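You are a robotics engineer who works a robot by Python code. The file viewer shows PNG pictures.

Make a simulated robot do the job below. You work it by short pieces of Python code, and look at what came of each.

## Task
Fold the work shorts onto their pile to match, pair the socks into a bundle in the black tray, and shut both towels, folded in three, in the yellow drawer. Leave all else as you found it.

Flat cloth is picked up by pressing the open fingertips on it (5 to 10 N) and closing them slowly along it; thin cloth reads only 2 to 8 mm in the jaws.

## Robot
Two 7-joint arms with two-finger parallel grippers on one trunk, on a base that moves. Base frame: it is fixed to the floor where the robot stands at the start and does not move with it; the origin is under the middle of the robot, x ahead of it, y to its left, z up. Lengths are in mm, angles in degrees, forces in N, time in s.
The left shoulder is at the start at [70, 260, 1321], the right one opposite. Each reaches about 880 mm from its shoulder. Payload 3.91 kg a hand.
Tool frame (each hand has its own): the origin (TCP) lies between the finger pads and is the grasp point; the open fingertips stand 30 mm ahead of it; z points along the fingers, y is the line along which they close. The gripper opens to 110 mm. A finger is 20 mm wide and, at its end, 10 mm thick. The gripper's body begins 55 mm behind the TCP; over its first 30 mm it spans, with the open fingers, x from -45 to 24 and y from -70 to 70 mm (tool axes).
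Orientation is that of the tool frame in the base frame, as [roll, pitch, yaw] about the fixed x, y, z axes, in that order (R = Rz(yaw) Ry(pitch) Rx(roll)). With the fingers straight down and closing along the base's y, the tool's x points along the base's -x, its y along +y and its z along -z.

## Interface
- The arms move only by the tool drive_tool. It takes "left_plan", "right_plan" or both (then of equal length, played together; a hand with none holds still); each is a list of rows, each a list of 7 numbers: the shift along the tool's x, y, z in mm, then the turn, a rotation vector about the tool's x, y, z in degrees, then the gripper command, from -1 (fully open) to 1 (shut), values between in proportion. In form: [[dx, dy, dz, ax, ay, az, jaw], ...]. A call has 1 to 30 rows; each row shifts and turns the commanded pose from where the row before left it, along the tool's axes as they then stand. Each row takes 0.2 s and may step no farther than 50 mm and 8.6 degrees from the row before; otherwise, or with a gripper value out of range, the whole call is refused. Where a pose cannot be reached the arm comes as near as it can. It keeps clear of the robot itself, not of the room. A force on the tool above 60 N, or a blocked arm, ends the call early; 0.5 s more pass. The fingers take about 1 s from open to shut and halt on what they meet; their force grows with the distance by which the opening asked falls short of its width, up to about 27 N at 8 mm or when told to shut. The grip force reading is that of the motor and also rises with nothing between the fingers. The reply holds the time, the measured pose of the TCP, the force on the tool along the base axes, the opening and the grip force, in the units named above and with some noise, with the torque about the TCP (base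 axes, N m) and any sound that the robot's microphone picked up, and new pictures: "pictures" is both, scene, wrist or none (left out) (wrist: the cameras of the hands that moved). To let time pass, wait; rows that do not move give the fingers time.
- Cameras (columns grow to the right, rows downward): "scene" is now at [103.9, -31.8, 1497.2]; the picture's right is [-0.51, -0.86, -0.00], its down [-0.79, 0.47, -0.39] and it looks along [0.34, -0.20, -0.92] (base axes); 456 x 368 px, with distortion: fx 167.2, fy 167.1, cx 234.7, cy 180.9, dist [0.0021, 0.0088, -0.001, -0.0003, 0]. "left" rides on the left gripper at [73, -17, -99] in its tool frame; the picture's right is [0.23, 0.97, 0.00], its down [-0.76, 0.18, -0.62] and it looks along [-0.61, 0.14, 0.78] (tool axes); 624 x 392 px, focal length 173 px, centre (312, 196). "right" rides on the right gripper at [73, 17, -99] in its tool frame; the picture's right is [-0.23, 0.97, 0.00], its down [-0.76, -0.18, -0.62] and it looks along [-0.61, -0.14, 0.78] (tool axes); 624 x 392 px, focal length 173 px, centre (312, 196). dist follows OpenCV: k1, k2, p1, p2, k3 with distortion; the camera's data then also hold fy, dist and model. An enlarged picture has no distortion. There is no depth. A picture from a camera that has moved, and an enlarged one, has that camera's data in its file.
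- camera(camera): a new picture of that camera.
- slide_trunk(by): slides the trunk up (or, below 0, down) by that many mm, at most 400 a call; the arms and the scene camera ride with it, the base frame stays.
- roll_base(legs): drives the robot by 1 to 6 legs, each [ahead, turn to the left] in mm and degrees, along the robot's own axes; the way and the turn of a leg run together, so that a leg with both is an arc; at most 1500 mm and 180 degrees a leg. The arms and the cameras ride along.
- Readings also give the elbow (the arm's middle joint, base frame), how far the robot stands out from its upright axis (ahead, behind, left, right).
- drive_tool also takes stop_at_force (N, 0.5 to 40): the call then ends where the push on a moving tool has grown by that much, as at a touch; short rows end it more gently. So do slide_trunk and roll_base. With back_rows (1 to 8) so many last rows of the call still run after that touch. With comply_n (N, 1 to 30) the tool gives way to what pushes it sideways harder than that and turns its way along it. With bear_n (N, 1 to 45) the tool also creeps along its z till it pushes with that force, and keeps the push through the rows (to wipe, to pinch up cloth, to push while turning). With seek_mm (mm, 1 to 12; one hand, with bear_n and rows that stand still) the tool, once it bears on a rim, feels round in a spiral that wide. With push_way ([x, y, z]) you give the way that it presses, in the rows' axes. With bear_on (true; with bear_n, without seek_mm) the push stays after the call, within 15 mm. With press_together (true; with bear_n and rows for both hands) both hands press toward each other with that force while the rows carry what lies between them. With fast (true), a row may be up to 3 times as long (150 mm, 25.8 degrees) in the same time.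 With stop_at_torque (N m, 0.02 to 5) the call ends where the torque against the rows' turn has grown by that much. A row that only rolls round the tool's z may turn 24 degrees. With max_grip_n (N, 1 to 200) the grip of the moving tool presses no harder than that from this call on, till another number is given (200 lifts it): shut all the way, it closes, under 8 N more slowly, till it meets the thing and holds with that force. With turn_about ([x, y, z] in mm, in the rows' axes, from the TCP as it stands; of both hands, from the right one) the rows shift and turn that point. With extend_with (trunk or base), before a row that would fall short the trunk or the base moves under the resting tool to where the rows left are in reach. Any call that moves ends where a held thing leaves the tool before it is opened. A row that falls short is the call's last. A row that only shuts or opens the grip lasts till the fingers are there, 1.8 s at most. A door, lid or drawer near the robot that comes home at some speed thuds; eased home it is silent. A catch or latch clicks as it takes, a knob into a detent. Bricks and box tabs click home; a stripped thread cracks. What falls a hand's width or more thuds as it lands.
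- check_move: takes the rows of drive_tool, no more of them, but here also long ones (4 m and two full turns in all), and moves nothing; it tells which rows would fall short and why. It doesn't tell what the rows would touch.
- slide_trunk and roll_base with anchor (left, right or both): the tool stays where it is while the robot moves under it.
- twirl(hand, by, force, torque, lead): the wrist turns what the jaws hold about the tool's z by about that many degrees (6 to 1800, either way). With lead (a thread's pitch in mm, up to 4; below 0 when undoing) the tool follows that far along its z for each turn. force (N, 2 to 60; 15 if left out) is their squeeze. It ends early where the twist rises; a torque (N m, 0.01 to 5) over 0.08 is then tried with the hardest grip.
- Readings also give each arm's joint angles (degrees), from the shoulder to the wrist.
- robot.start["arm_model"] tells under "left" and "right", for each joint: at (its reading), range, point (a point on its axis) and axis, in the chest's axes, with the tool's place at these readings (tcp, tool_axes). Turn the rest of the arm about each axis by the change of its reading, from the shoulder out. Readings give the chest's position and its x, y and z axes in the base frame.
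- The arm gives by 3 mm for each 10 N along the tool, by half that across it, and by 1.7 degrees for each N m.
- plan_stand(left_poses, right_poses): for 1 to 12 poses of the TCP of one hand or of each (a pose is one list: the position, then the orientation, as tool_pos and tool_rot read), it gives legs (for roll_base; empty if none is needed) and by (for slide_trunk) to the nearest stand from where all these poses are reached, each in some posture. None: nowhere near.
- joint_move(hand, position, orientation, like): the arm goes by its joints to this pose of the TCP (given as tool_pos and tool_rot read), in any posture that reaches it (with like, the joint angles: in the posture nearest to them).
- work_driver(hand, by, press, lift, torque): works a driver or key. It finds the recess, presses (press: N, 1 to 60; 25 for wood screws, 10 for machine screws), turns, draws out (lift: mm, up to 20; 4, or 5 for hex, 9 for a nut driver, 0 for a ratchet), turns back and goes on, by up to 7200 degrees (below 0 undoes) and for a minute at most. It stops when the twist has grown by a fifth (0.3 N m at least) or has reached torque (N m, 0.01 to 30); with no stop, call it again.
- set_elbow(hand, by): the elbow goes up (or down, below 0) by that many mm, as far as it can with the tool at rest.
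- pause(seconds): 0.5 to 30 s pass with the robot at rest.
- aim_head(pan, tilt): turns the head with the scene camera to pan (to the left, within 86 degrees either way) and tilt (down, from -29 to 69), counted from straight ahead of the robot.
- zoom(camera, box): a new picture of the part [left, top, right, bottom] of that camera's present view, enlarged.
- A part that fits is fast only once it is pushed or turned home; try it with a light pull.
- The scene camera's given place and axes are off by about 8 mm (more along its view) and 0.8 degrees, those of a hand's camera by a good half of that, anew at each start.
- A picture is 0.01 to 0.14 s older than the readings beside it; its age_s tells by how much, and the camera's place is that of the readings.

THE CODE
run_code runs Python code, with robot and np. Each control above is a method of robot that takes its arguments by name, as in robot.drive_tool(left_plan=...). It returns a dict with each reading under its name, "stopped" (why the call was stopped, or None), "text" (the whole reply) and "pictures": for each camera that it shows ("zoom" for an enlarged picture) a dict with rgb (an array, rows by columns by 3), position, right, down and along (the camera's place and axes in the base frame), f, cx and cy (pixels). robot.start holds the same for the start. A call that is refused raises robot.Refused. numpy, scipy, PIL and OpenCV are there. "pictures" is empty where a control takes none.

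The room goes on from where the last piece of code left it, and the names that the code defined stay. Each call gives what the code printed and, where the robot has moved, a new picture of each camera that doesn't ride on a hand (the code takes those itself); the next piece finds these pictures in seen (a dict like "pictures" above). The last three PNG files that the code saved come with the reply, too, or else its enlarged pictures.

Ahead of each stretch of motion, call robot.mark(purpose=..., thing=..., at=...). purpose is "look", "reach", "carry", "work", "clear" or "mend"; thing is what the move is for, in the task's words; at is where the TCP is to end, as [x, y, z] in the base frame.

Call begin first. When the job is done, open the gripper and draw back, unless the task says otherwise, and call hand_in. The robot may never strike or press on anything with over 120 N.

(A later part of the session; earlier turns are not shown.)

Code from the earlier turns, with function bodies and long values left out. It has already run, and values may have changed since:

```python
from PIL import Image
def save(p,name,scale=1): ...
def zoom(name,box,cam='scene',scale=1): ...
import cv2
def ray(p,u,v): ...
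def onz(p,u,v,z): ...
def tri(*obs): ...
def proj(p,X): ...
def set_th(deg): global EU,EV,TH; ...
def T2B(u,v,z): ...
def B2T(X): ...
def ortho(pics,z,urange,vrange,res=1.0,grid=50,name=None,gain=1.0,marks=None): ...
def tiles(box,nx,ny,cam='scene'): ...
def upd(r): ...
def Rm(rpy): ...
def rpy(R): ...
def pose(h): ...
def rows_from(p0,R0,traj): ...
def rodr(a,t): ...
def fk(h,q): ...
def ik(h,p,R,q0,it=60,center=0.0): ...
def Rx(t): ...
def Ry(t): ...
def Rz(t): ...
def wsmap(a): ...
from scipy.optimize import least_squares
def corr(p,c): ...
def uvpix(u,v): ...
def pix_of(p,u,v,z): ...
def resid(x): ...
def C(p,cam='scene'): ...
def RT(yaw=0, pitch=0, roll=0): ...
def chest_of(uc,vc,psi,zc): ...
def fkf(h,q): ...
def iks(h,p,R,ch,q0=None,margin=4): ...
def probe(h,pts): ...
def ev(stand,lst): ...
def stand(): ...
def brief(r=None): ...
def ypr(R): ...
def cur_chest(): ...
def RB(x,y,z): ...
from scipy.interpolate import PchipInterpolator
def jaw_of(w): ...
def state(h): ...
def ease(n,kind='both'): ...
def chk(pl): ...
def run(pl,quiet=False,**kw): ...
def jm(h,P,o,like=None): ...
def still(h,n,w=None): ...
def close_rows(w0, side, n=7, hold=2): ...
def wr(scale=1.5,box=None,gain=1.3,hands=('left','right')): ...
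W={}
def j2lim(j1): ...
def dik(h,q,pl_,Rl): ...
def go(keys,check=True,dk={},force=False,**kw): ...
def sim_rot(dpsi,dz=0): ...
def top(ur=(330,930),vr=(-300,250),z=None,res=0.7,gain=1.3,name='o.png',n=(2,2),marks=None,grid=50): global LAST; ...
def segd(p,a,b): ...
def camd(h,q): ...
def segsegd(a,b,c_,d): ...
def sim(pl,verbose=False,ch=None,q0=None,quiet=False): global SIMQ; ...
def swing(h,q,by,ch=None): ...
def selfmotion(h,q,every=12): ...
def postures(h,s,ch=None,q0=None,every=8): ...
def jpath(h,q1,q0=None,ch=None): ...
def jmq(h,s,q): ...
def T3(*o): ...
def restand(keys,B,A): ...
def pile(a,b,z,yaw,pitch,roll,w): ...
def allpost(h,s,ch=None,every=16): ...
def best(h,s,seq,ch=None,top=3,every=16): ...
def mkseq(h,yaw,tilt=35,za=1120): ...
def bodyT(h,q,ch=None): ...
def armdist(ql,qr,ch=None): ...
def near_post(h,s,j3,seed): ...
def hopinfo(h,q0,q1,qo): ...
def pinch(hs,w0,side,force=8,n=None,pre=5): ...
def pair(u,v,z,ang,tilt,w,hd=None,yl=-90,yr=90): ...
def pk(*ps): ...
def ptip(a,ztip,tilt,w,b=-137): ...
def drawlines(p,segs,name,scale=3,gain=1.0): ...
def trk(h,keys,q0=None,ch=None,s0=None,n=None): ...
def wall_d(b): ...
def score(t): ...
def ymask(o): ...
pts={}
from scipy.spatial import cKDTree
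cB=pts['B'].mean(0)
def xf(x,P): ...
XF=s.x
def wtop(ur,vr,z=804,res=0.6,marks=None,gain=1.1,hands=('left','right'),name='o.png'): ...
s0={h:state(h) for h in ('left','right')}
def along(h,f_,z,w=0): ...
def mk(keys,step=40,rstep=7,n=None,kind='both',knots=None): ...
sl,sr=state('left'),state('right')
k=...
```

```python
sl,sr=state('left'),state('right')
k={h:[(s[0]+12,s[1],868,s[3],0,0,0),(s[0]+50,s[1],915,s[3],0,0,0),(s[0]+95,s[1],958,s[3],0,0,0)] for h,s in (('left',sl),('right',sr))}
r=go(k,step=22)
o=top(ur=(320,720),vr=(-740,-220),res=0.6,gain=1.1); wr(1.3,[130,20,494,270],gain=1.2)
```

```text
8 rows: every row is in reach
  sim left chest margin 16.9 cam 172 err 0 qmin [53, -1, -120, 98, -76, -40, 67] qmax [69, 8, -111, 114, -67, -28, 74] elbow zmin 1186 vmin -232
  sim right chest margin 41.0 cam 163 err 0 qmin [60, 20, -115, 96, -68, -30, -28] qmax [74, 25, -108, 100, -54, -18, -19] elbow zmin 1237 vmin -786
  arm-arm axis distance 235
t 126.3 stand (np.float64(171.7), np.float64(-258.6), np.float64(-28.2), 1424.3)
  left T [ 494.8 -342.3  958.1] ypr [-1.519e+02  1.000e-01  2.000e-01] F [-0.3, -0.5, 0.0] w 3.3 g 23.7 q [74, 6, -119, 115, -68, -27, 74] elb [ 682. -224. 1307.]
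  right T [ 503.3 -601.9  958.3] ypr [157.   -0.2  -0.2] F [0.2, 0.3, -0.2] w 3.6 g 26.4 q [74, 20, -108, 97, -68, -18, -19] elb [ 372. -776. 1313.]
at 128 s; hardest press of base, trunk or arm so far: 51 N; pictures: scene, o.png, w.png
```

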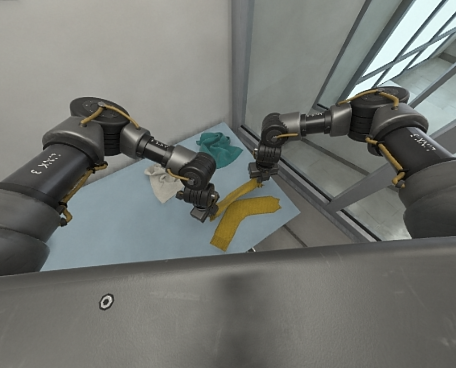

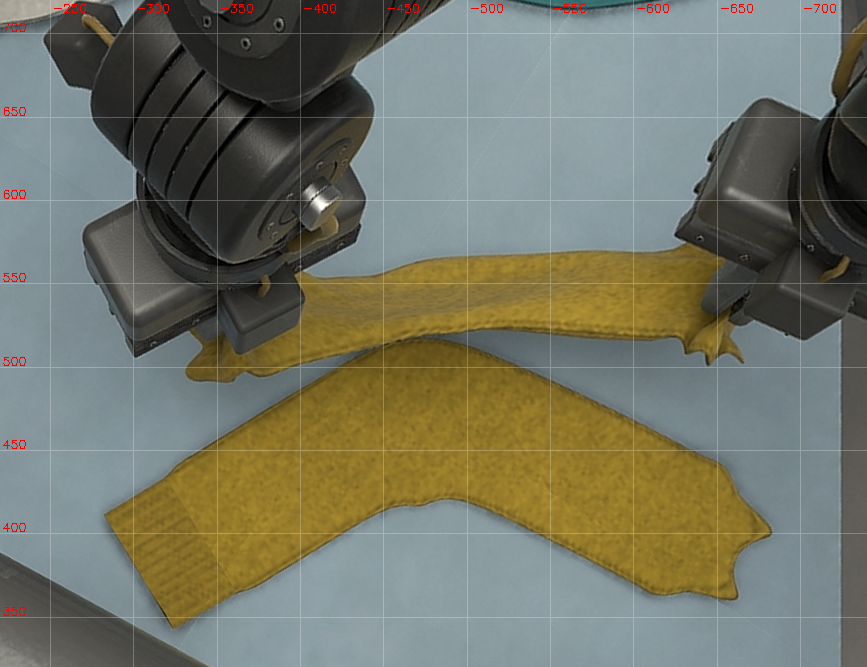

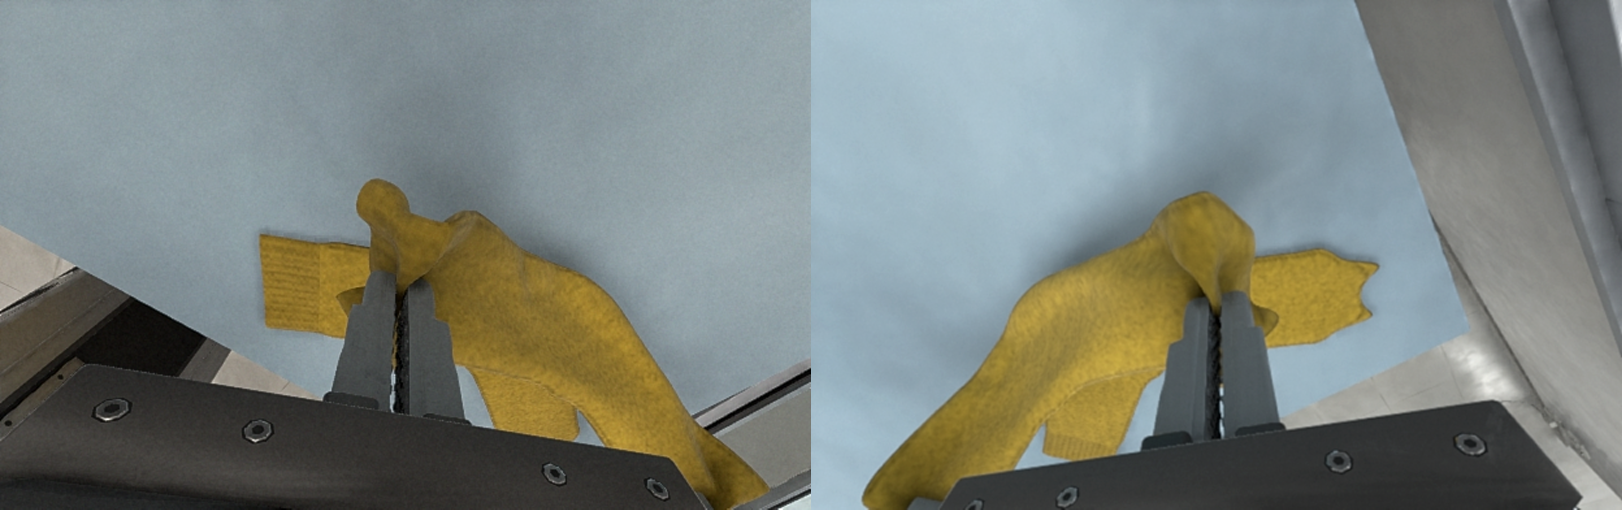

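```python
wl,wr_=C(W['left'],'left'),C(W['right'],'right')
print('heel',T3((wl,605/1.3,287/1.3),(wr_,(1020-811)/1.3,296/1.3)))
print('inner',T3((wl,540/1.3,380/1.3),(wr_,(1085-811)/1.3,385/1.3)))
o=ortho(LAST,804,(320,720),(-740,-220),res=1.0,grid=0); m=ymask(o); m[:720-495]=0
n_,lab,st_,cen=cv2.connectedComponentsWithStats(m); i=np.argmax(st_[1:,4])+1
cs=max(cv2.findContours((lab==i).astype(np.uint8),cv2.RETR_EXTERNAL,cv2.CHAIN_APPROX_NONE)[0],key=len)[:,0]
PA2=np.c_[720-cs[:,1],-220-cs[:,0]].astype(float); PA2=PA2[PA2[:,0]<490]
def xfi(x,P): a=np.radians(-x[2]); return (P-cB-x[:2])@np.array([[np.cos(a),np.sin(a)],[-np.sin(a),np.cos(a)]])+cB
tB=cKDTree(pts['B']); s=least_squares(lambda x:tB.query(xfi(x,PA2))[0],XF+[-20,0,0],loss='soft_l1'); XF2=s.x; print(XF2,XF,np.mean(tB.query(xfi(XF2,PA2))[0]))
tgt={h:xf(XF2,s0[h][:2]-[4,4])+[4,4] for h in s0}; print(tgt, 'heel edge',xf(XF2,np.array([702,-467.]))+[3,3])
```

```text
heel (array([ 552.7, -471.5,  841.4]), [1.5, 1.5])
inner (array([ 485.6, -476.1,  875.2]), [0.2, 0.2])
[-186.17867421   -8.41085483    4.11721233] [-165.17426979   -7.40772548    4.08062766] 1.266946810078677
{'left': array([ 404.63064829, -343.81997933]), 'right': array([ 413.30478565, -602.29949369])} heel edge [ 518.11085472 -465.95738146]
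at 128 s; hardest press of base, trunk or arm so far: 51 N; pictures: none, as the robot has not moved
```

```python
robot.mark(purpose="carry",thing="socks: one on the other, toe to toe",at=T2B(405,-343,838).tolist())
yw={'left':-151.8,'right':157}
k={h:[(tgt[h][0]+60,tgt[h][1]+2,926,yw[h],0,0,0),(tgt[h][0]+36,tgt[h][1]+1,897,yw[h],0,0,0),(tgt[h][0]+14,tgt[h][1],865,yw[h],0,0,0),(tgt[h][0],tgt[h][1],839,yw[h],0,0,0)] for h in yw}
r=go(k,step=15)
o=top(ur=(320,720),vr=(-740,-220),res=0.6,gain=1.1); wr(1.3,[130,20,494,270],gain=1.2)
```

```text
11 rows: every row is in reach
  sim left chest margin 14.8 cam 174 err 0 qmin [57, -4, -127, 97, -68, -37, 68] qmax [74, 5, -119, 114, -60, -27, 75] elbow zmin 1202 vmin -249
  sim right chest margin 41.4 cam 163 err 0 qmin [59, 20, -115, 94, -68, -30, -30] qmax [73, 25, -108, 98, -53, -19, -20] elbow zmin 1232 vmin -783
  arm-arm axis distance 237
t 130.2 stand (np.float64(171.7), np.float64(-258.6), np.float64(-28.2), 1423.1)
  left T [ 404.8 -344.3  839. ] ypr [-151.5   -0.     0.2] F [-0.1, -0.1, 0.3] w 3.3 g 23.6 q [56, -3, -126, 97, -60, -37, 68] elb [ 604. -248. 1201.]
  right T [ 413.5 -603.1  839.1] ypr [157.    0.4   0.3] F [0.3, 0.1, 1.2] w 3.6 g 26.2 q [60, 24, -115, 94, -54, -29, -29] elb [ 318. -779. 1233.]
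at 131 s; hardest press of base, trunk or arm so far: 51 N; pictures: scene, o.png, w.png
```

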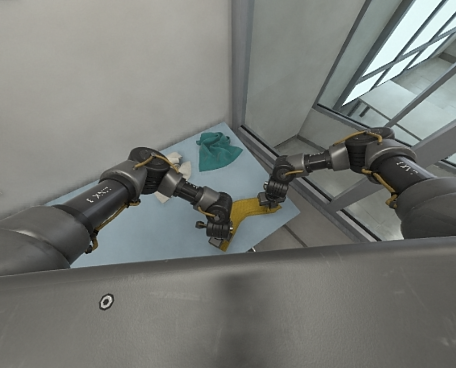

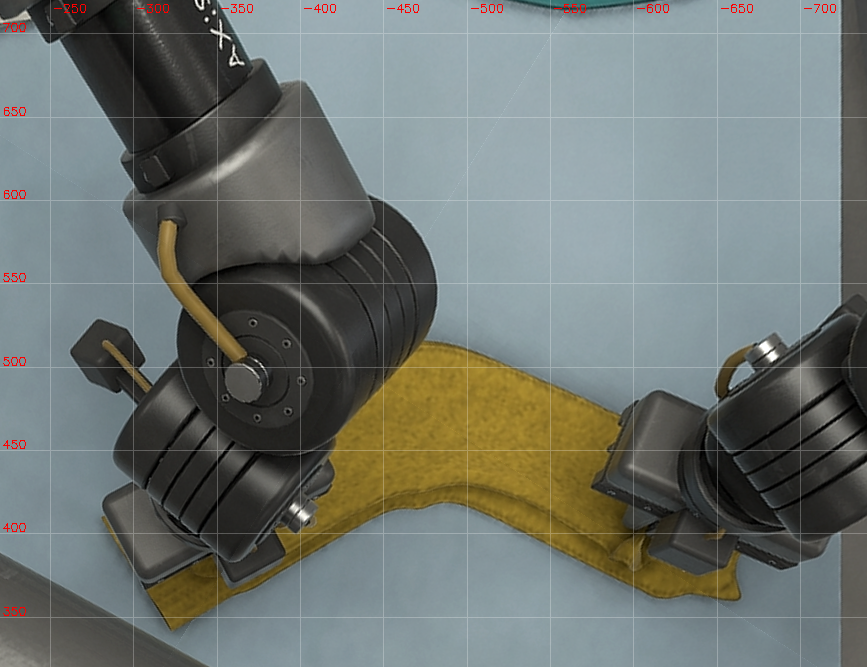

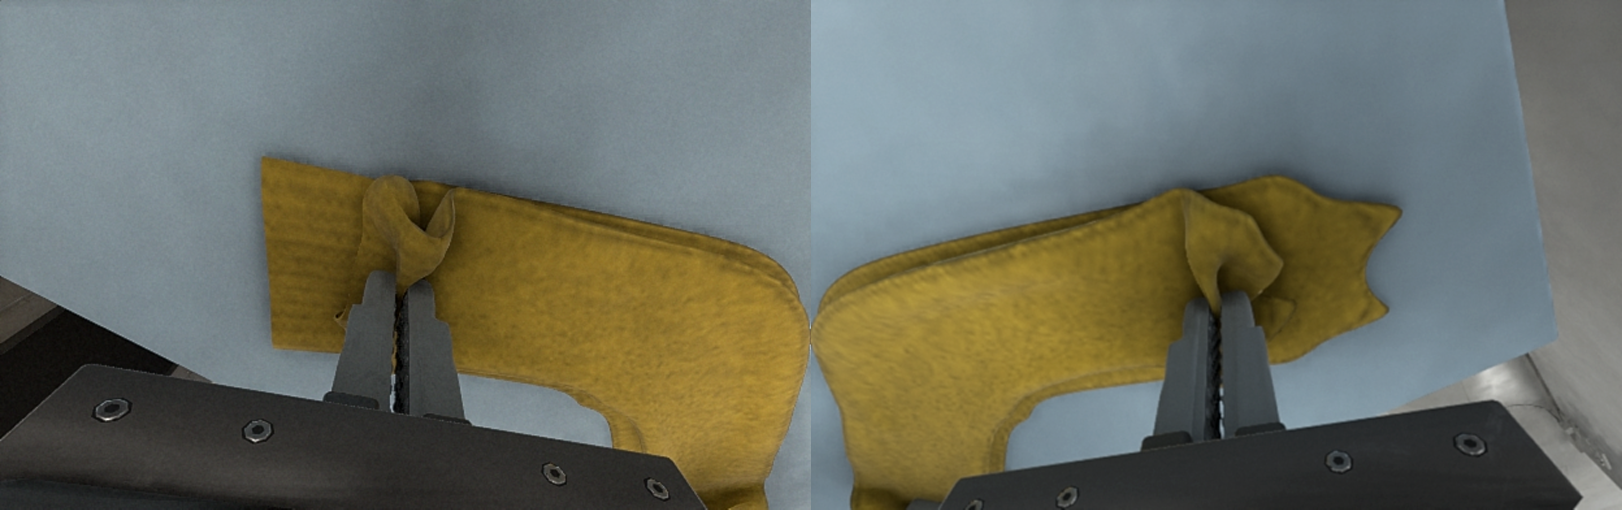

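```python
wr(1.35,[255,90,385,200],gain=1.5)
p=zoom('toe',[245,185,290,222],scale=2)
```

```text
at 131 s; hardest press of base, trunk or arm so far: 51 N; pictures: w.png, toe.png
```

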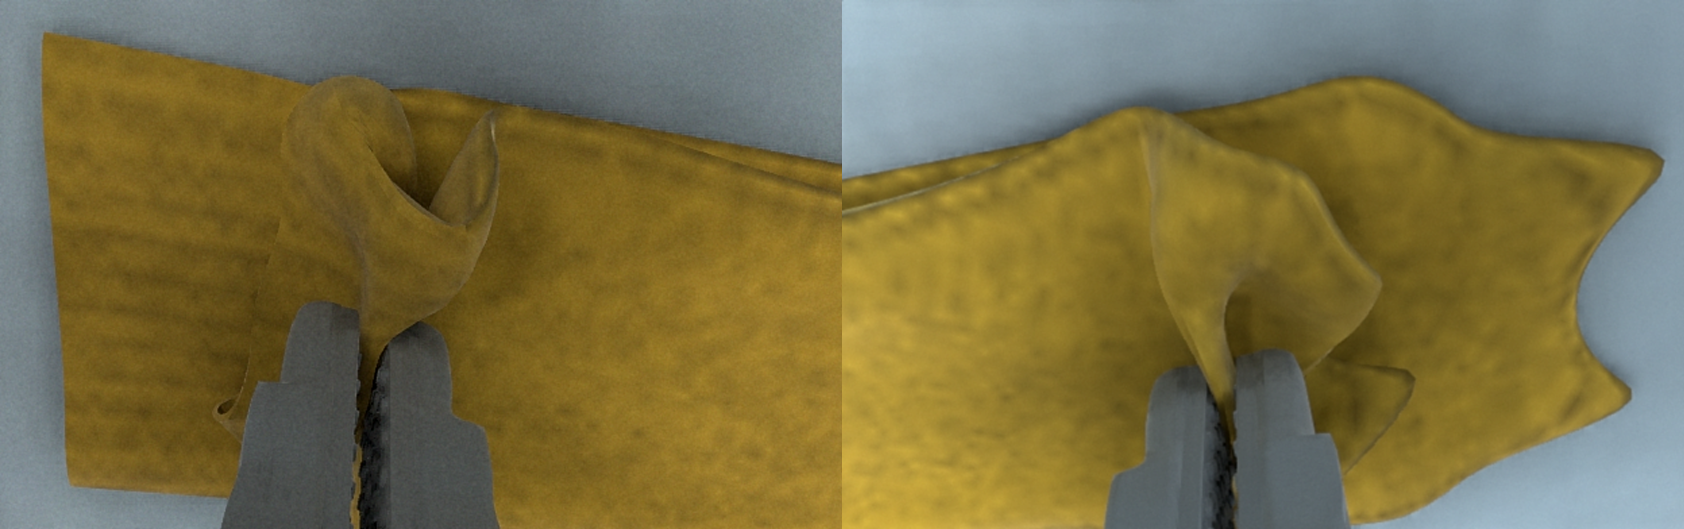

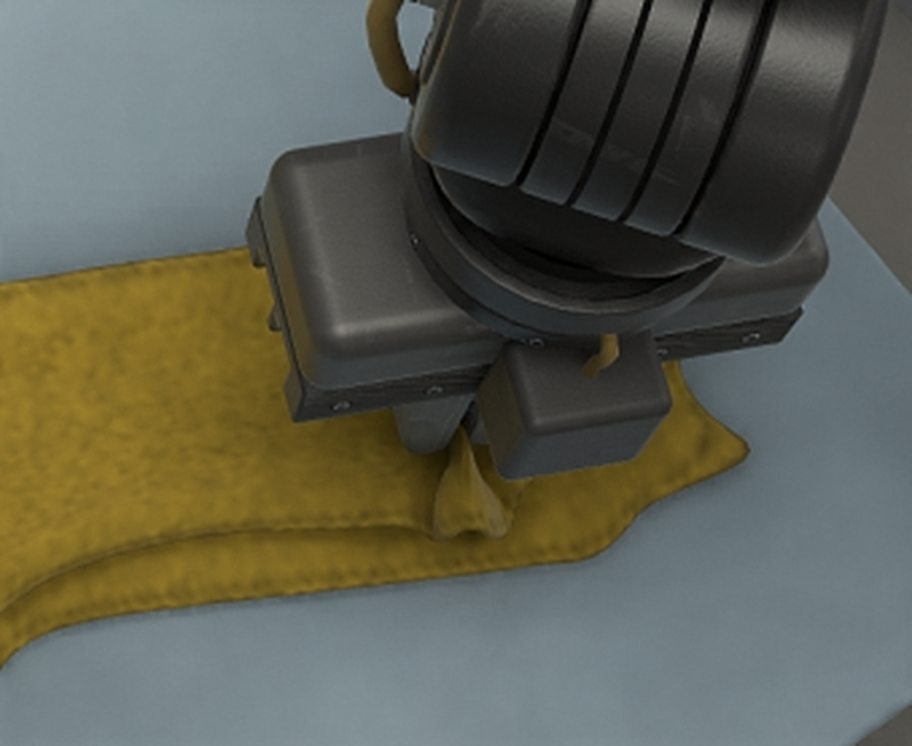

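```python
def open_rows(w0,w1,side,n=6):
    ws=np.linspace(w0,w1,n+1); return [[0.,float(-side*(ws[i+1]-ws[i])/2),0.,0.,0.,0.,float(jaw_of(ws[i+1]))] for i in range(n)]
dn=lambda d,w:[[0,0,d,0,0,0,jaw_of(w)]]
r=run({'left_plan':dn(3.5,0)+open_rows(4,46,1)+still('left',1,46),'right_plan':dn(3.2,0)+open_rows(4,46,-1)+still('right',1,46)})
wr(1.35,[220,70,420,220],gain=1.5)
```

```text
t 132.5 stand (np.float64(171.7), np.float64(-258.6), np.float64(-28.2), 1424.3)
  left T [ 394.8 -325.9  835.5] ypr [-151.6   -0.     0.3] F [-0.5, -1.1, 1.1] w 46.2 g 0.2 q [54, -2, -126, 99, -61, -41, 69] elb [ 603. -235. 1190.]
  right T [ 405.1 -622.1  835.9] ypr [157.3   0.3   0.3] F [0.1, 0.3, 1.0] w 45.9 g 0.2 q [60, 27, -116, 94, -52, -29, -33] elb [ 304. -790. 1236.]
at 133 s; hardest press of base, trunk or arm so far: 51 N; pictures: scene, w.png
```

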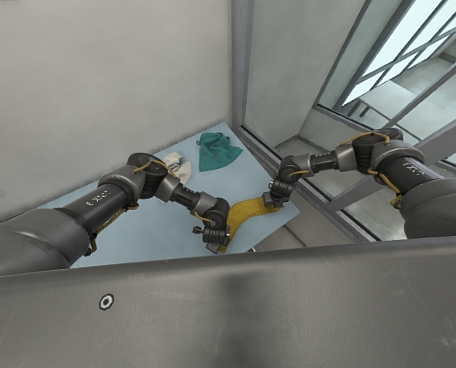

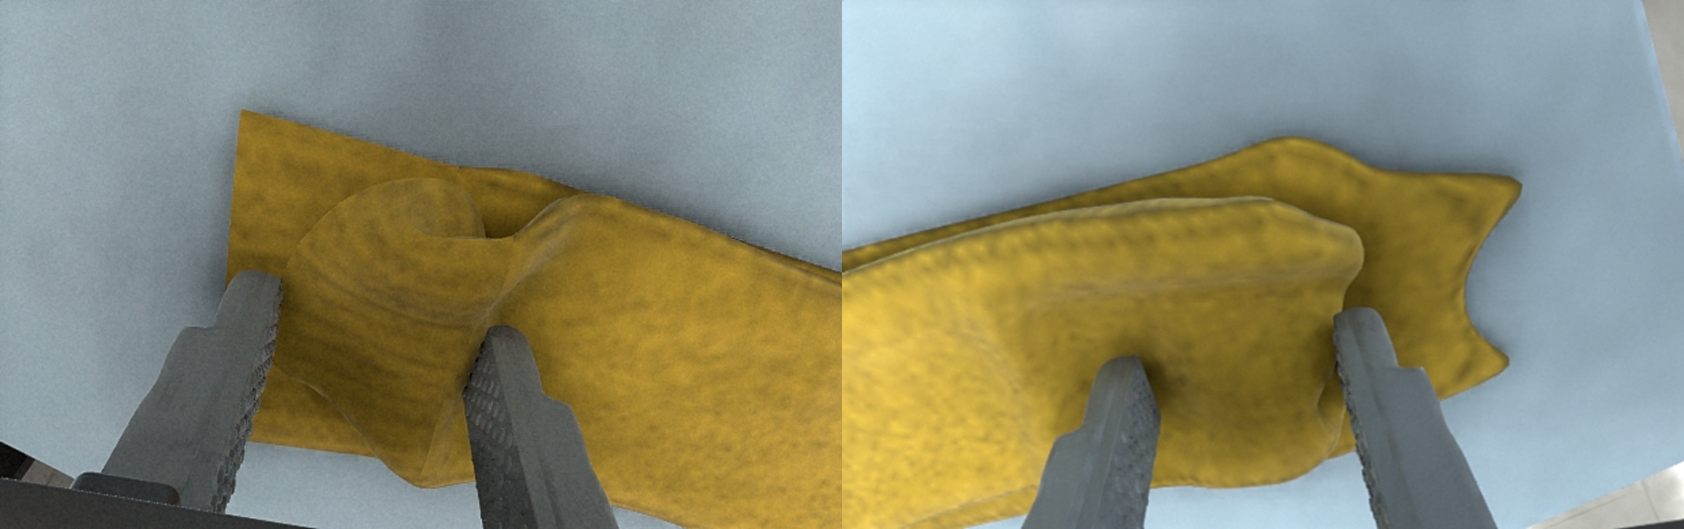

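```python
sl,sr=state('left'),state('right')
r=go({'left':[(sl[0],sl[1],880,sl[3],0,0,50)],'right':[(sr[0],sr[1],880,sr[3],0,0,50)]},step=18)
wr(1.35,[230,80,400,210],gain=1.5)
a=robot.zoom(camera='scene',box=[200,225,245,262])['pictures']['zoom']; b=robot.zoom(camera='scene',box=[245,185,290,222])['pictures']['zoom']
Image.fromarray(np.hstack([a['rgb'],b['rgb']])).resize((1700,int(1700/912*a['rgb'].shape[0])),Image.LANCZOS).save('z.png'); ZA,ZB=a,b
```

```text
3 rows: every row is in reach
  sim left chest margin 15.7 cam 174 err 0 qmin [56, -3, -125, 102, -70, -41, 72] qmax [58, -2, -124, 108, -64, -39, 80] elbow zmin 1197 vmin -250
  sim right chest margin 47.1 cam 163 err 0 qmin [61, 28, -115, 97, -57, -30, -31] qmax [64, 29, -114, 102, -53, -29, -26] elbow zmin 1245 vmin -805
  arm-arm axis distance 265
t 133.7 stand (np.float64(171.7), np.float64(-258.6), np.float64(-28.2), 1424.3)
  left T [ 395.  -326.1  879.7] ypr [-151.6   -0.    -0.4] F [-0.7, -0.4, -0.1] w 49.2 g 0.1 q [58, -3, -123, 107, -70, -39, 79] elb [ 612. -249. 1211.]
  right T [ 404.6 -621.7  879.9] ypr [157.3   0.2  -0.2] F [0.1, 0.0, 0.0] w 50.1 g 0.1 q [64, 29, -114, 102, -57, -29, -27] elb [ 304. -806. 1261.]
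at 134 s; hardest press of base, trunk or arm so far: 51 N; pictures: scene, w.png, z.png
```

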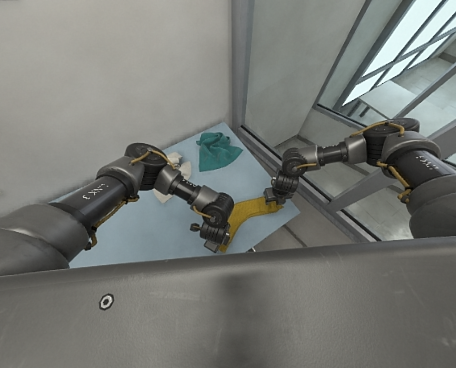

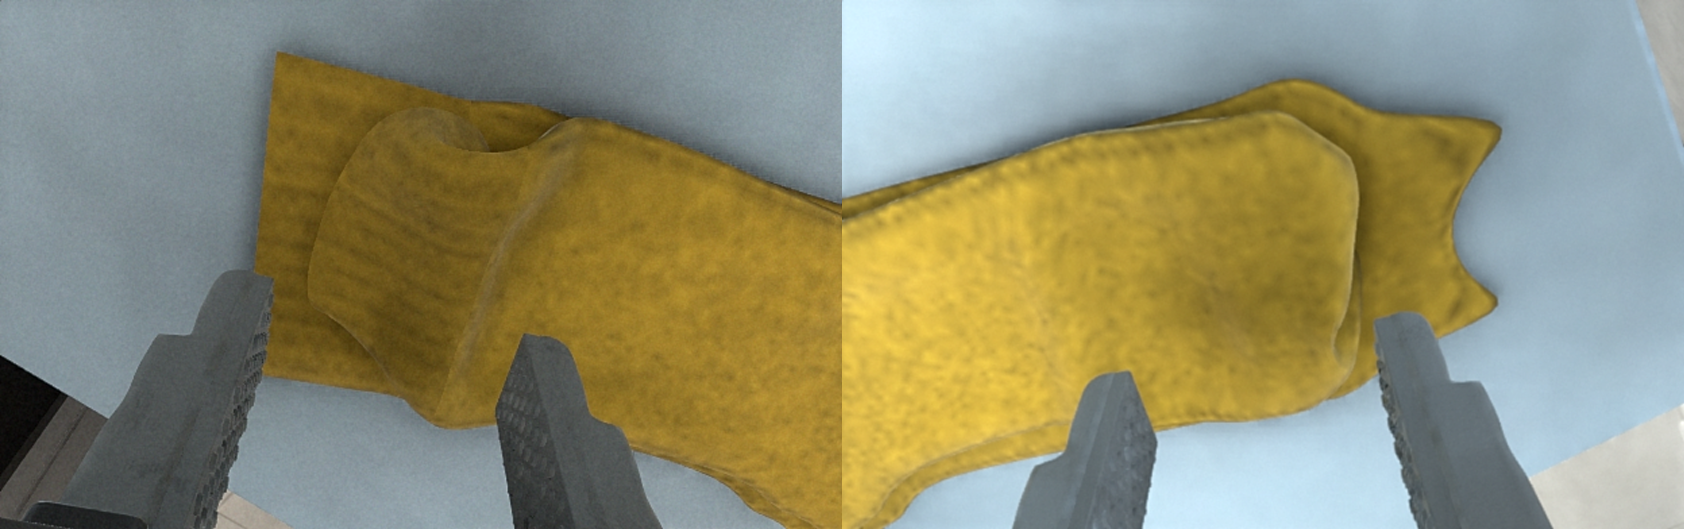

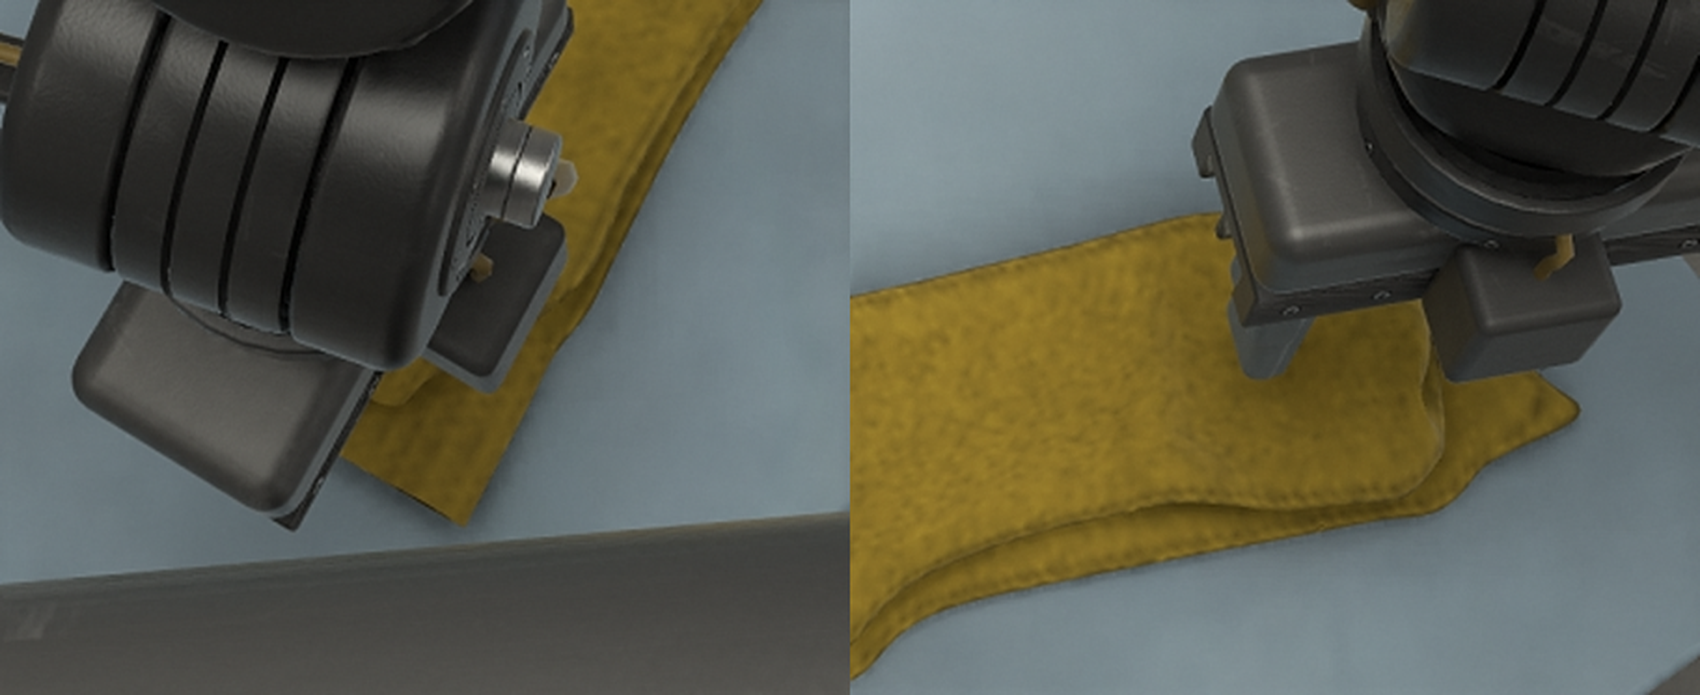

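```python
wtop((320,540),{'left':(-480,-260),'right':(-700,-480)},z=806,res=0.3,gain=1.3)
```

```text
at 134 s; hardest press of base, trunk or arm so far: 51 N; pictures: o.png
```

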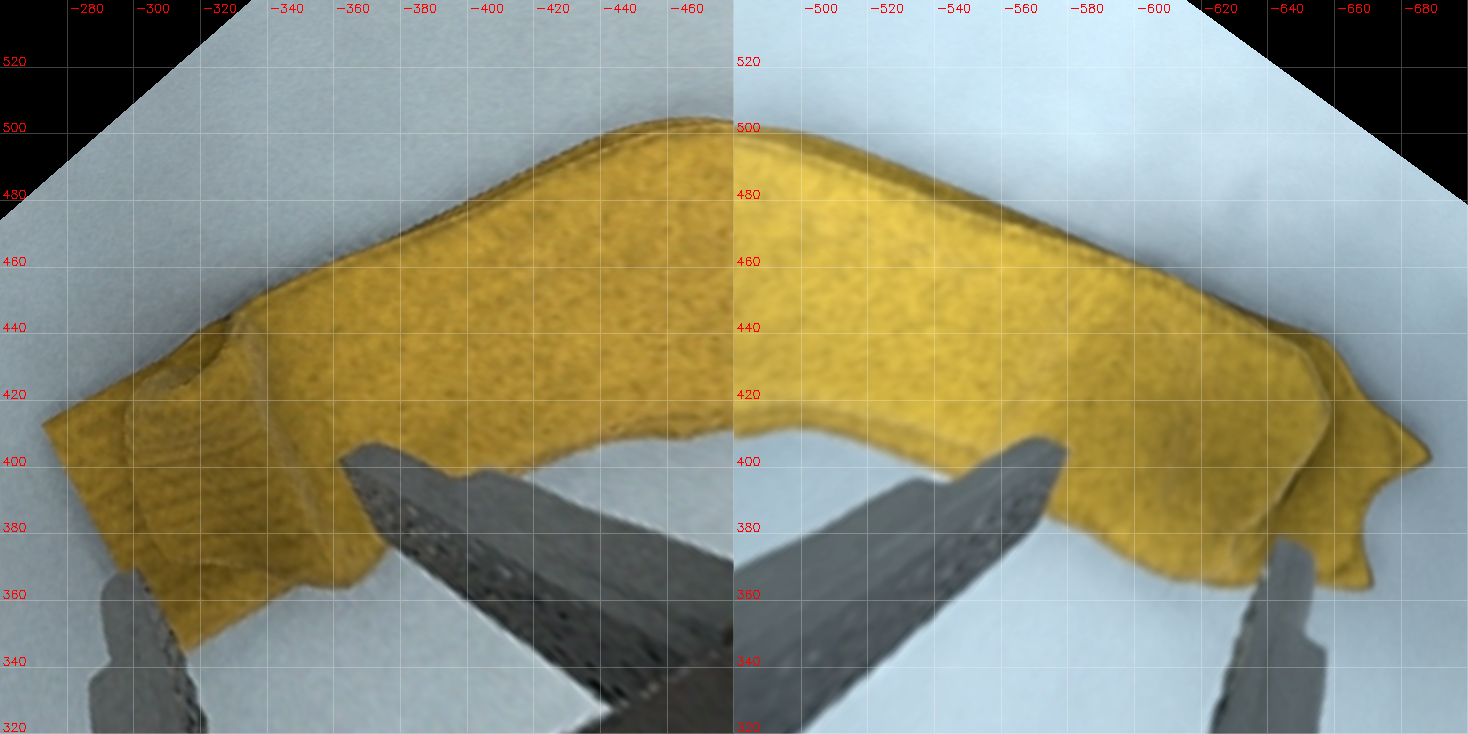

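```python
A_=stand(); B2=(A_[0],A_[1],-64,A_[3])
pL=(402,-333)
pre=[(pL[0],pL[1],845,-149,0,0,56),(pL[0]+12,pL[1]-22,834,-149,0,0,0),(pL[0]+22,pL[1]-40,872,-151,0,0,0)]
fold=[(445,-440,925,-165,0,0,0),(440,-550,905,-188,0,-5,0),(400,-637,850,-200,0,-10,0),(375,-705,845,-200,0,0,0),(400,-660,880,-200,0,0,60),(420,-606,845,-200,0,0,60),(440,-560,980,-200,0,0,0)]
print(trk('left',pre+[tuple(restand([pre[-1]],(A_[0],A_[1],A_[2]-d,A_[3]),A_)[0]) for d in (12,24,36)]+restand(fold,B2,A_)))
for i in range(1,len(fold)+1): print(i,trk('left',pre+[tuple(restand([pre[-1]],(A_[0],A_[1],A_[2]-d,A_[3]),A_)[0]) for d in (12,24,36)]+restand(fold[:i],B2,A_)))
```

```text
(5.8, 173, 0, 9, 307, [80, 12, -117, 111, -66, -19, 50])
1 (15.0, 173, 0, 16, 319, [66, 19, -121, 122, -68, -39, 90])
2 (15.0, 173, 0, 15, 316, [70, 11, -118, 97, -64, -19, 52])
3 (11.0, 173, 0, 14, 316, [65, -9, -123, 58, -62, -2, 26])
4 (5.2, 173, 0, 9, 316, [64, -14, -124, 46, -53, -1, 21])
5 (5.8, 173, 0, 9, 316, [70, -3, -120, 71, -56, -11, 30])
6 (5.8, 173, 0, 9, 316, [66, 3, -123, 78, -52, -17, 30])
7 (5.8, 173, 0, 9, 307, [80, 12, -117, 111, -66, -19, 50])
at 134 s; hardest press of base, trunk or arm so far: 51 N; pictures: none, as the robot has not moved
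```

```python
robot.mark(purpose="reach",thing="socks: both cuffs",at=T2B(402,-333,834).tolist())
r=go({'left':[(pL[0],pL[1],862,-149,0,0,56),(pL[0],pL[1],841,-149,0,0,56)],'right':[(400,-615,900,157,0,0,50),(395,-605,925,157,0,0,50)]},step=16)
if r and not r['stopped']:
    r=pinch(('left',),56,1,force=8,pre=4)
    wr(1.6,[200,60,424,240],gain=1.4,hands=('left',))
```

```text
4 rows: every row is in reach
  sim left chest margin 16.2 cam 174 err 0 qmin [55, -2, -124, 99, -68, -40, 71] qmax [58, -2, -123, 105, -63, -39, 78] elbow zmin 1193 vmin -245
  sim right chest margin 49.2 cam 162 err 0 qmin [64, 29, -114, 104, -65, -31, -25] qmax [68, 30, -113, 112, -59, -30, -15] elbow zmin 1265 vmin -809
  arm-arm axis distance 244
t 135.0 stand (np.float64(171.7), np.float64(-258.6), np.float64(-28.2), 1423.8)
  left T [ 402.  -333.   841.3] ypr [-149.3   -0.3    0. ] F [-0.7, -0.3, 0.0] w 56.4 g 0.0 q [55, -2, -124, 99, -63, -40, 71] elb [ 605. -236. 1192.]
  right T [ 394.4 -605.5  924.7] ypr [156.8  -0.2   0.3] F [0.0, 0.1, 0.1] w 50.1 g 0.1 q [68, 29, -114, 113, -65, -31, -14] elb [ 318. -809. 1284.]
  * left_mean force [-2.04, 1.42, 7.83]
  * right_mean force [0.13, 0.04, 0.0]
t 138.4 stand (np.float64(171.7), np.float64(-258.6), np.float64(-28.2), 1423.8)
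  left T [ 413.8 -353.6  833.9] ypr [-1.49e+02  1.00e-01  1.00e-01] F [-1.8, 1.3, 7.3] w 8.7 g 7.3 q [55, -2, -123, 94, -61, -37, 66] elb [ 604. -239. 1194.]
  right T [ 394.2 -605.2  924.6] ypr [156.8  -0.2   0.3] F [0.1, 0.1, 0.0] w 50.1 g 0.0 q [68, 29, -114, 112, -65, -31, -14] elb [ 318. -809. 1284.]
at 139 s; hardest press of base, trunk or arm so far: 51 N; pictures: scene, w.png
```

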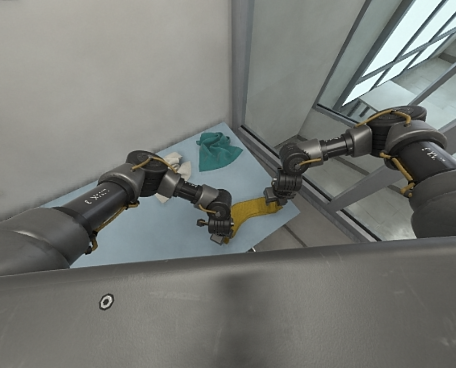

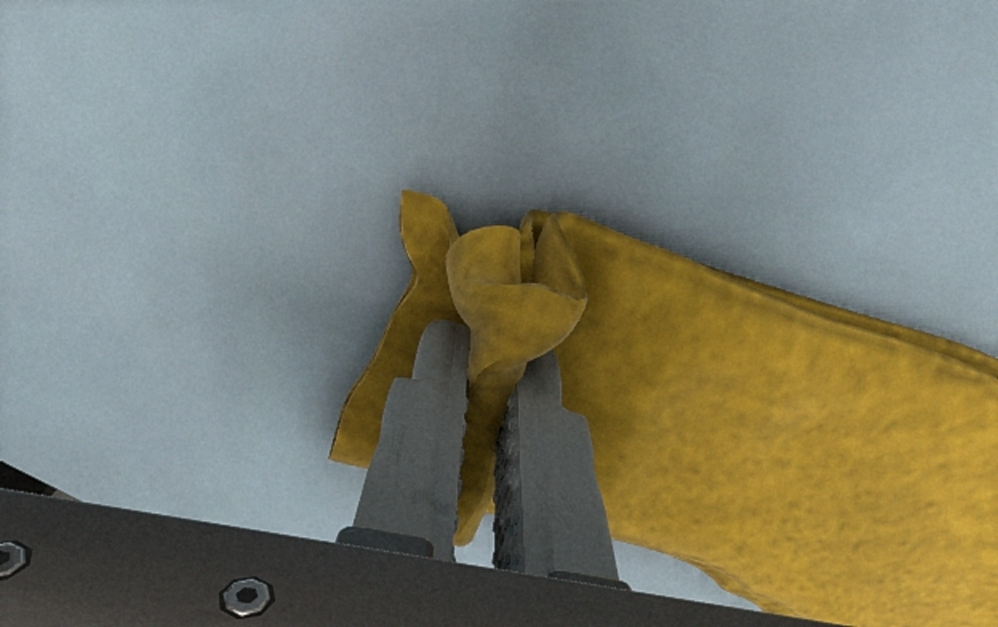

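```python
robot.mark(purpose="work",thing="socks: first fold, cuffs over the toes",at=T2B(400,-637,850).tolist())
r=go({'left':[(416,-357,850,-149,0,0,0),(428,-385,885,-153,0,0,0)]},step=16,n=5)
if r and not r['stopped']:
    r=upd(robot.roll_base(legs=[[0,-36]],anchor='left')); brief(r)
    fold=[(445,-450,925,-167,0,0,0),(438,-550,905,-188,0,-5,0),(399,-636,852,-200,0,-10,0)]
    if not r['stopped']:
        r=go({'left':fold},step=24)
        wr(1.6,[150,30,474,260],gain=1.3,hands=('left',)); top(ur=(300,620),vr=(-760,-380),res=0.45,gain=1.1,z=808)
```

```text
5 rows: every row is in reach
  sim left chest margin 14.6 cam 174 err 0 qmin [56, -5, -122, 95, -68, -37, 68] qmax [62, -2, -119, 98, -62, -32, 71] elbow zmin 1199 vmin -265
  arm-arm axis distance 204
t 139.9 stand (np.float64(171.7), np.float64(-258.6), np.float64(-28.2), 1423.7)
  left T [ 428.6 -385.9  882.8] ypr [-1.529e+02 -2.000e-01  1.000e-01] F [-0.8, -0.1, -0.4] w 8.7 g 5.6 q [61, -4, -118, 97, -68, -32, 68] elb [ 615. -264. 1229.]
  right T [ 394.4 -605.5  924.5] ypr [156.8  -0.2   0.3] F [0.1, -0.1, 0.0] w 50.1 g 0.0 q [68, 29, -114, 112, -65, -31, -14] elb [ 318. -809. 1284.]
t 145.9 stand (np.float64(175.5), np.float64(-257.5), np.float64(-64.2), 1423.7)
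  left T [ 429.  -386.1  882.1] ypr [-153.2   -0.2    0. ] F [-0.5, 0.1, -0.3] w 8.7 g 6.0 q [56, 20, -123, 120, -66, -49, 100] elb [ 662. -427. 1209.]
  right T [ 150.  -668.6  924.5] ypr [ 1.211e+02 -1.000e-01  2.000e-01] F [0.2, -0.1, 0.1] w 50.1 g 0.0 q [68, 29, -114, 112, -65, -30, -14] elb [ -32. -788. 1283.]
14 rows: every row is in reach
  sim left chest margin 11.3 cam 178 err 0 qmin [58, -9, -122, 58, -69, -48, 26] qmax [70, 20, -117, 122, -63, -3, 99] elbow zmin 1216 vmin -541
  arm-arm axis distance 232
t 149.1 stand (np.float64(175.5), np.float64(-257.5), np.float64(-64.2), 1423.2)
  left T [ 399.3 -636.   852.4] ypr [159.9   0.2 -10. ] F [-0.5, 0.6, 0.2] w 8.4 g 6.2 q [65, -8, -121, 58, -64, -3, 26] elb [ 512. -540. 1253.]
  right T [ 150.2 -668.5  924.5] ypr [ 1.211e+02 -1.000e-01  2.000e-01] F [0.1, -0.1, 0.1] w 50.1 g 0.0 q [68, 29, -114, 112, -65, -30, -14] elb [ -32. -788. 1283.]
at 149 s; hardest press of base, trunk or arm so far: 51 N; pictures: scene, w.png, o.png
```

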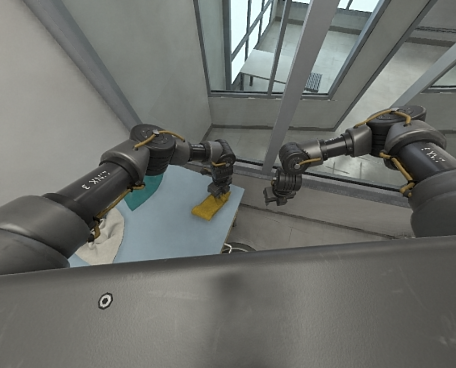

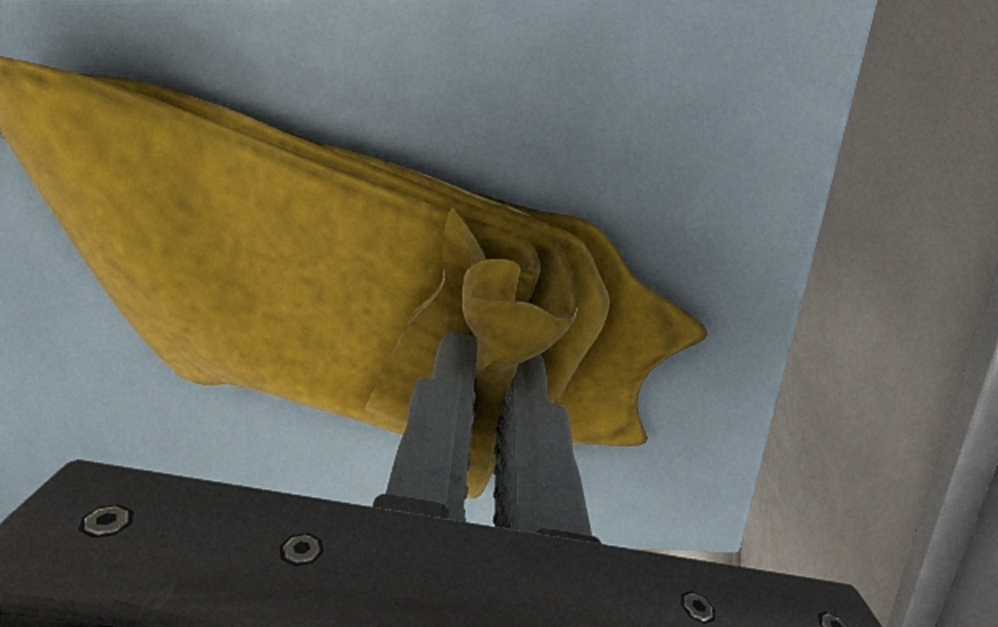

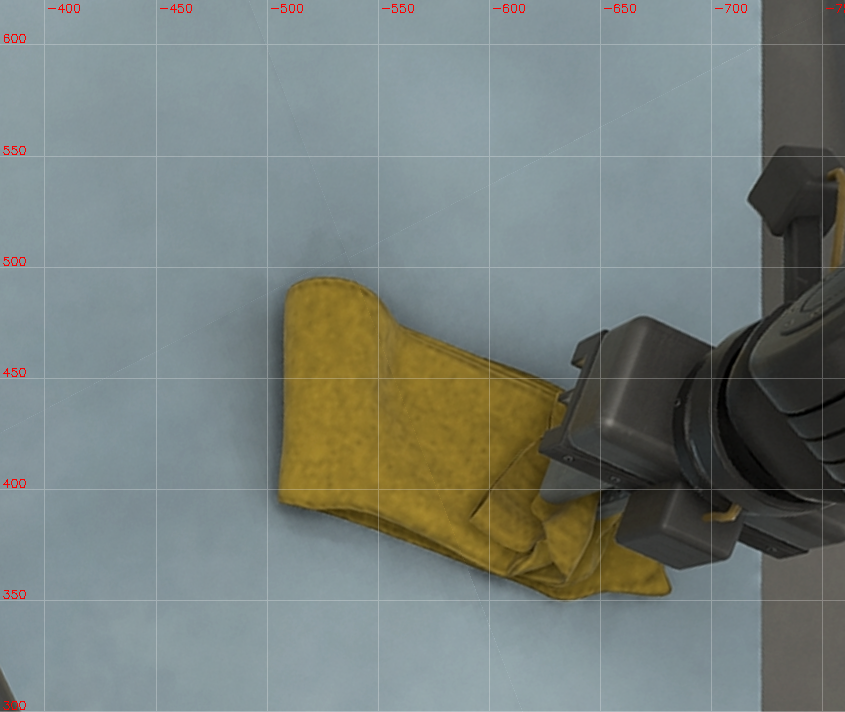

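```python
ax=np.array([-0.34,-0.94]); o_=np.array([397,-635.])
def sk(s,z,roll,w): p=o_+ax*s; return (p[0],p[1],z,160,0,roll,w)
k=[sk(0,849,-8,20),sk(-10,853,2,55),sk(-17,850,8,64),sk(-12,847,8,64),sk(40,846.5,8,64),sk(80,846,8,64),sk(88,872,8,64)]
r=go({'left':k},step=14,rstep=6,kind='lin')
wr(1.6,[120,30,444,260],gain=1.3,hands=('left',)); top(ur=(300,620),vr=(-760,-380),res=0.45,gain=1.1,z=808)
```

```text
15 rows: every row is in reach
  sim left chest margin 11.6 cam 171 err 0 qmin [64, -8, -121, 56, -61, -25, 21] qmax [67, 6, -118, 83, -46, -6, 30] elbow zmin 1246 vmin -543
  arm-arm axis distance 223
t 152.8 stand (np.float64(175.5), np.float64(-257.5), np.float64(-64.2), 1423.3)
  left T [ 366.8 -717.4  872. ] ypr [160.   -0.4   8. ] F [-0.2, 0.1, -0.3] w 63.6 g 0.0 q [67, -8, -118, 59, -51, -12, 23] elb [ 517. -543. 1263.]
  right T [ 150.2 -668.5  924.5] ypr [ 1.211e+02 -1.000e-01  2.000e-01] F [0.1, -0.2, 0.0] w 50.1 g 0.1 q [68, 29, -114, 112, -65, -30, -14] elb [ -32. -788. 1283.]
at 153 s; hardest press of base, trunk or arm so far: 51 N; pictures: scene, w.png, o.png
```

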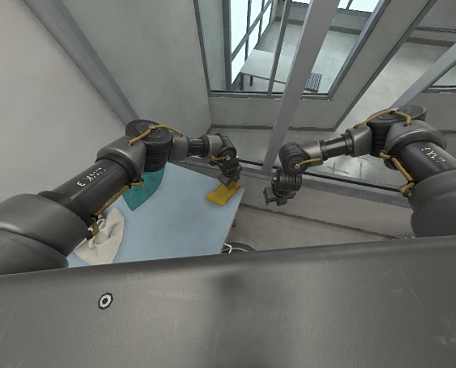

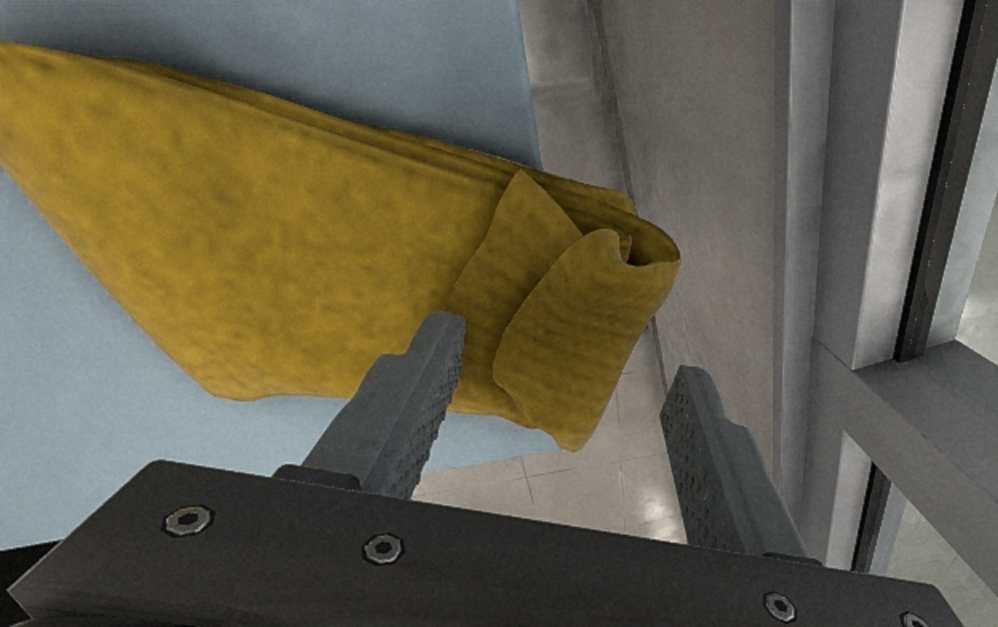

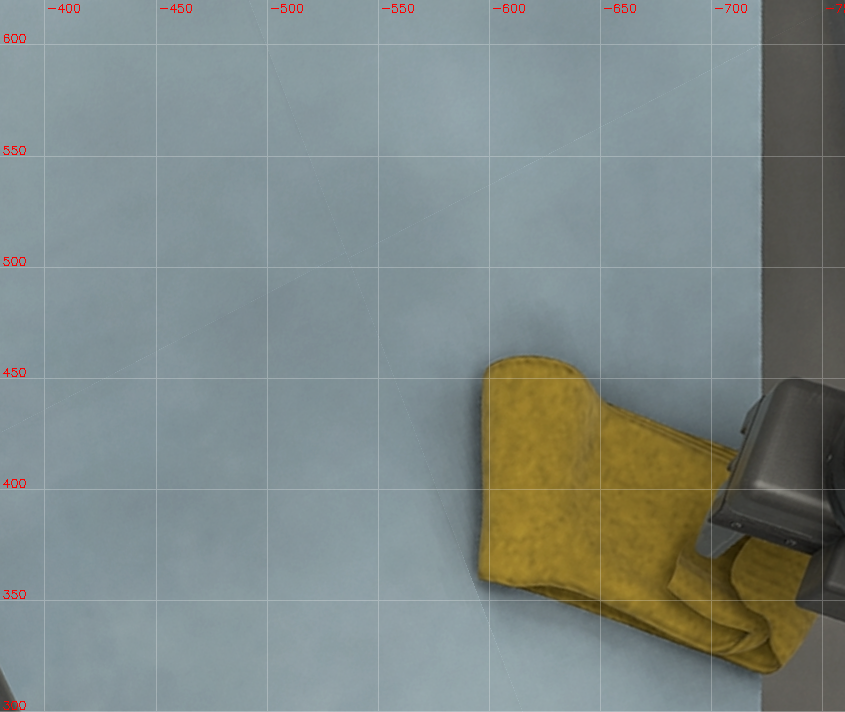

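```python
wtop((280,500),(-800,-560),z=814,res=0.25,gain=1.3,hands=('left',),marks=[(384,-662)])
```

```text
at 153 s; hardest press of base, trunk or arm so far: 51 N; pictures: o.png
```

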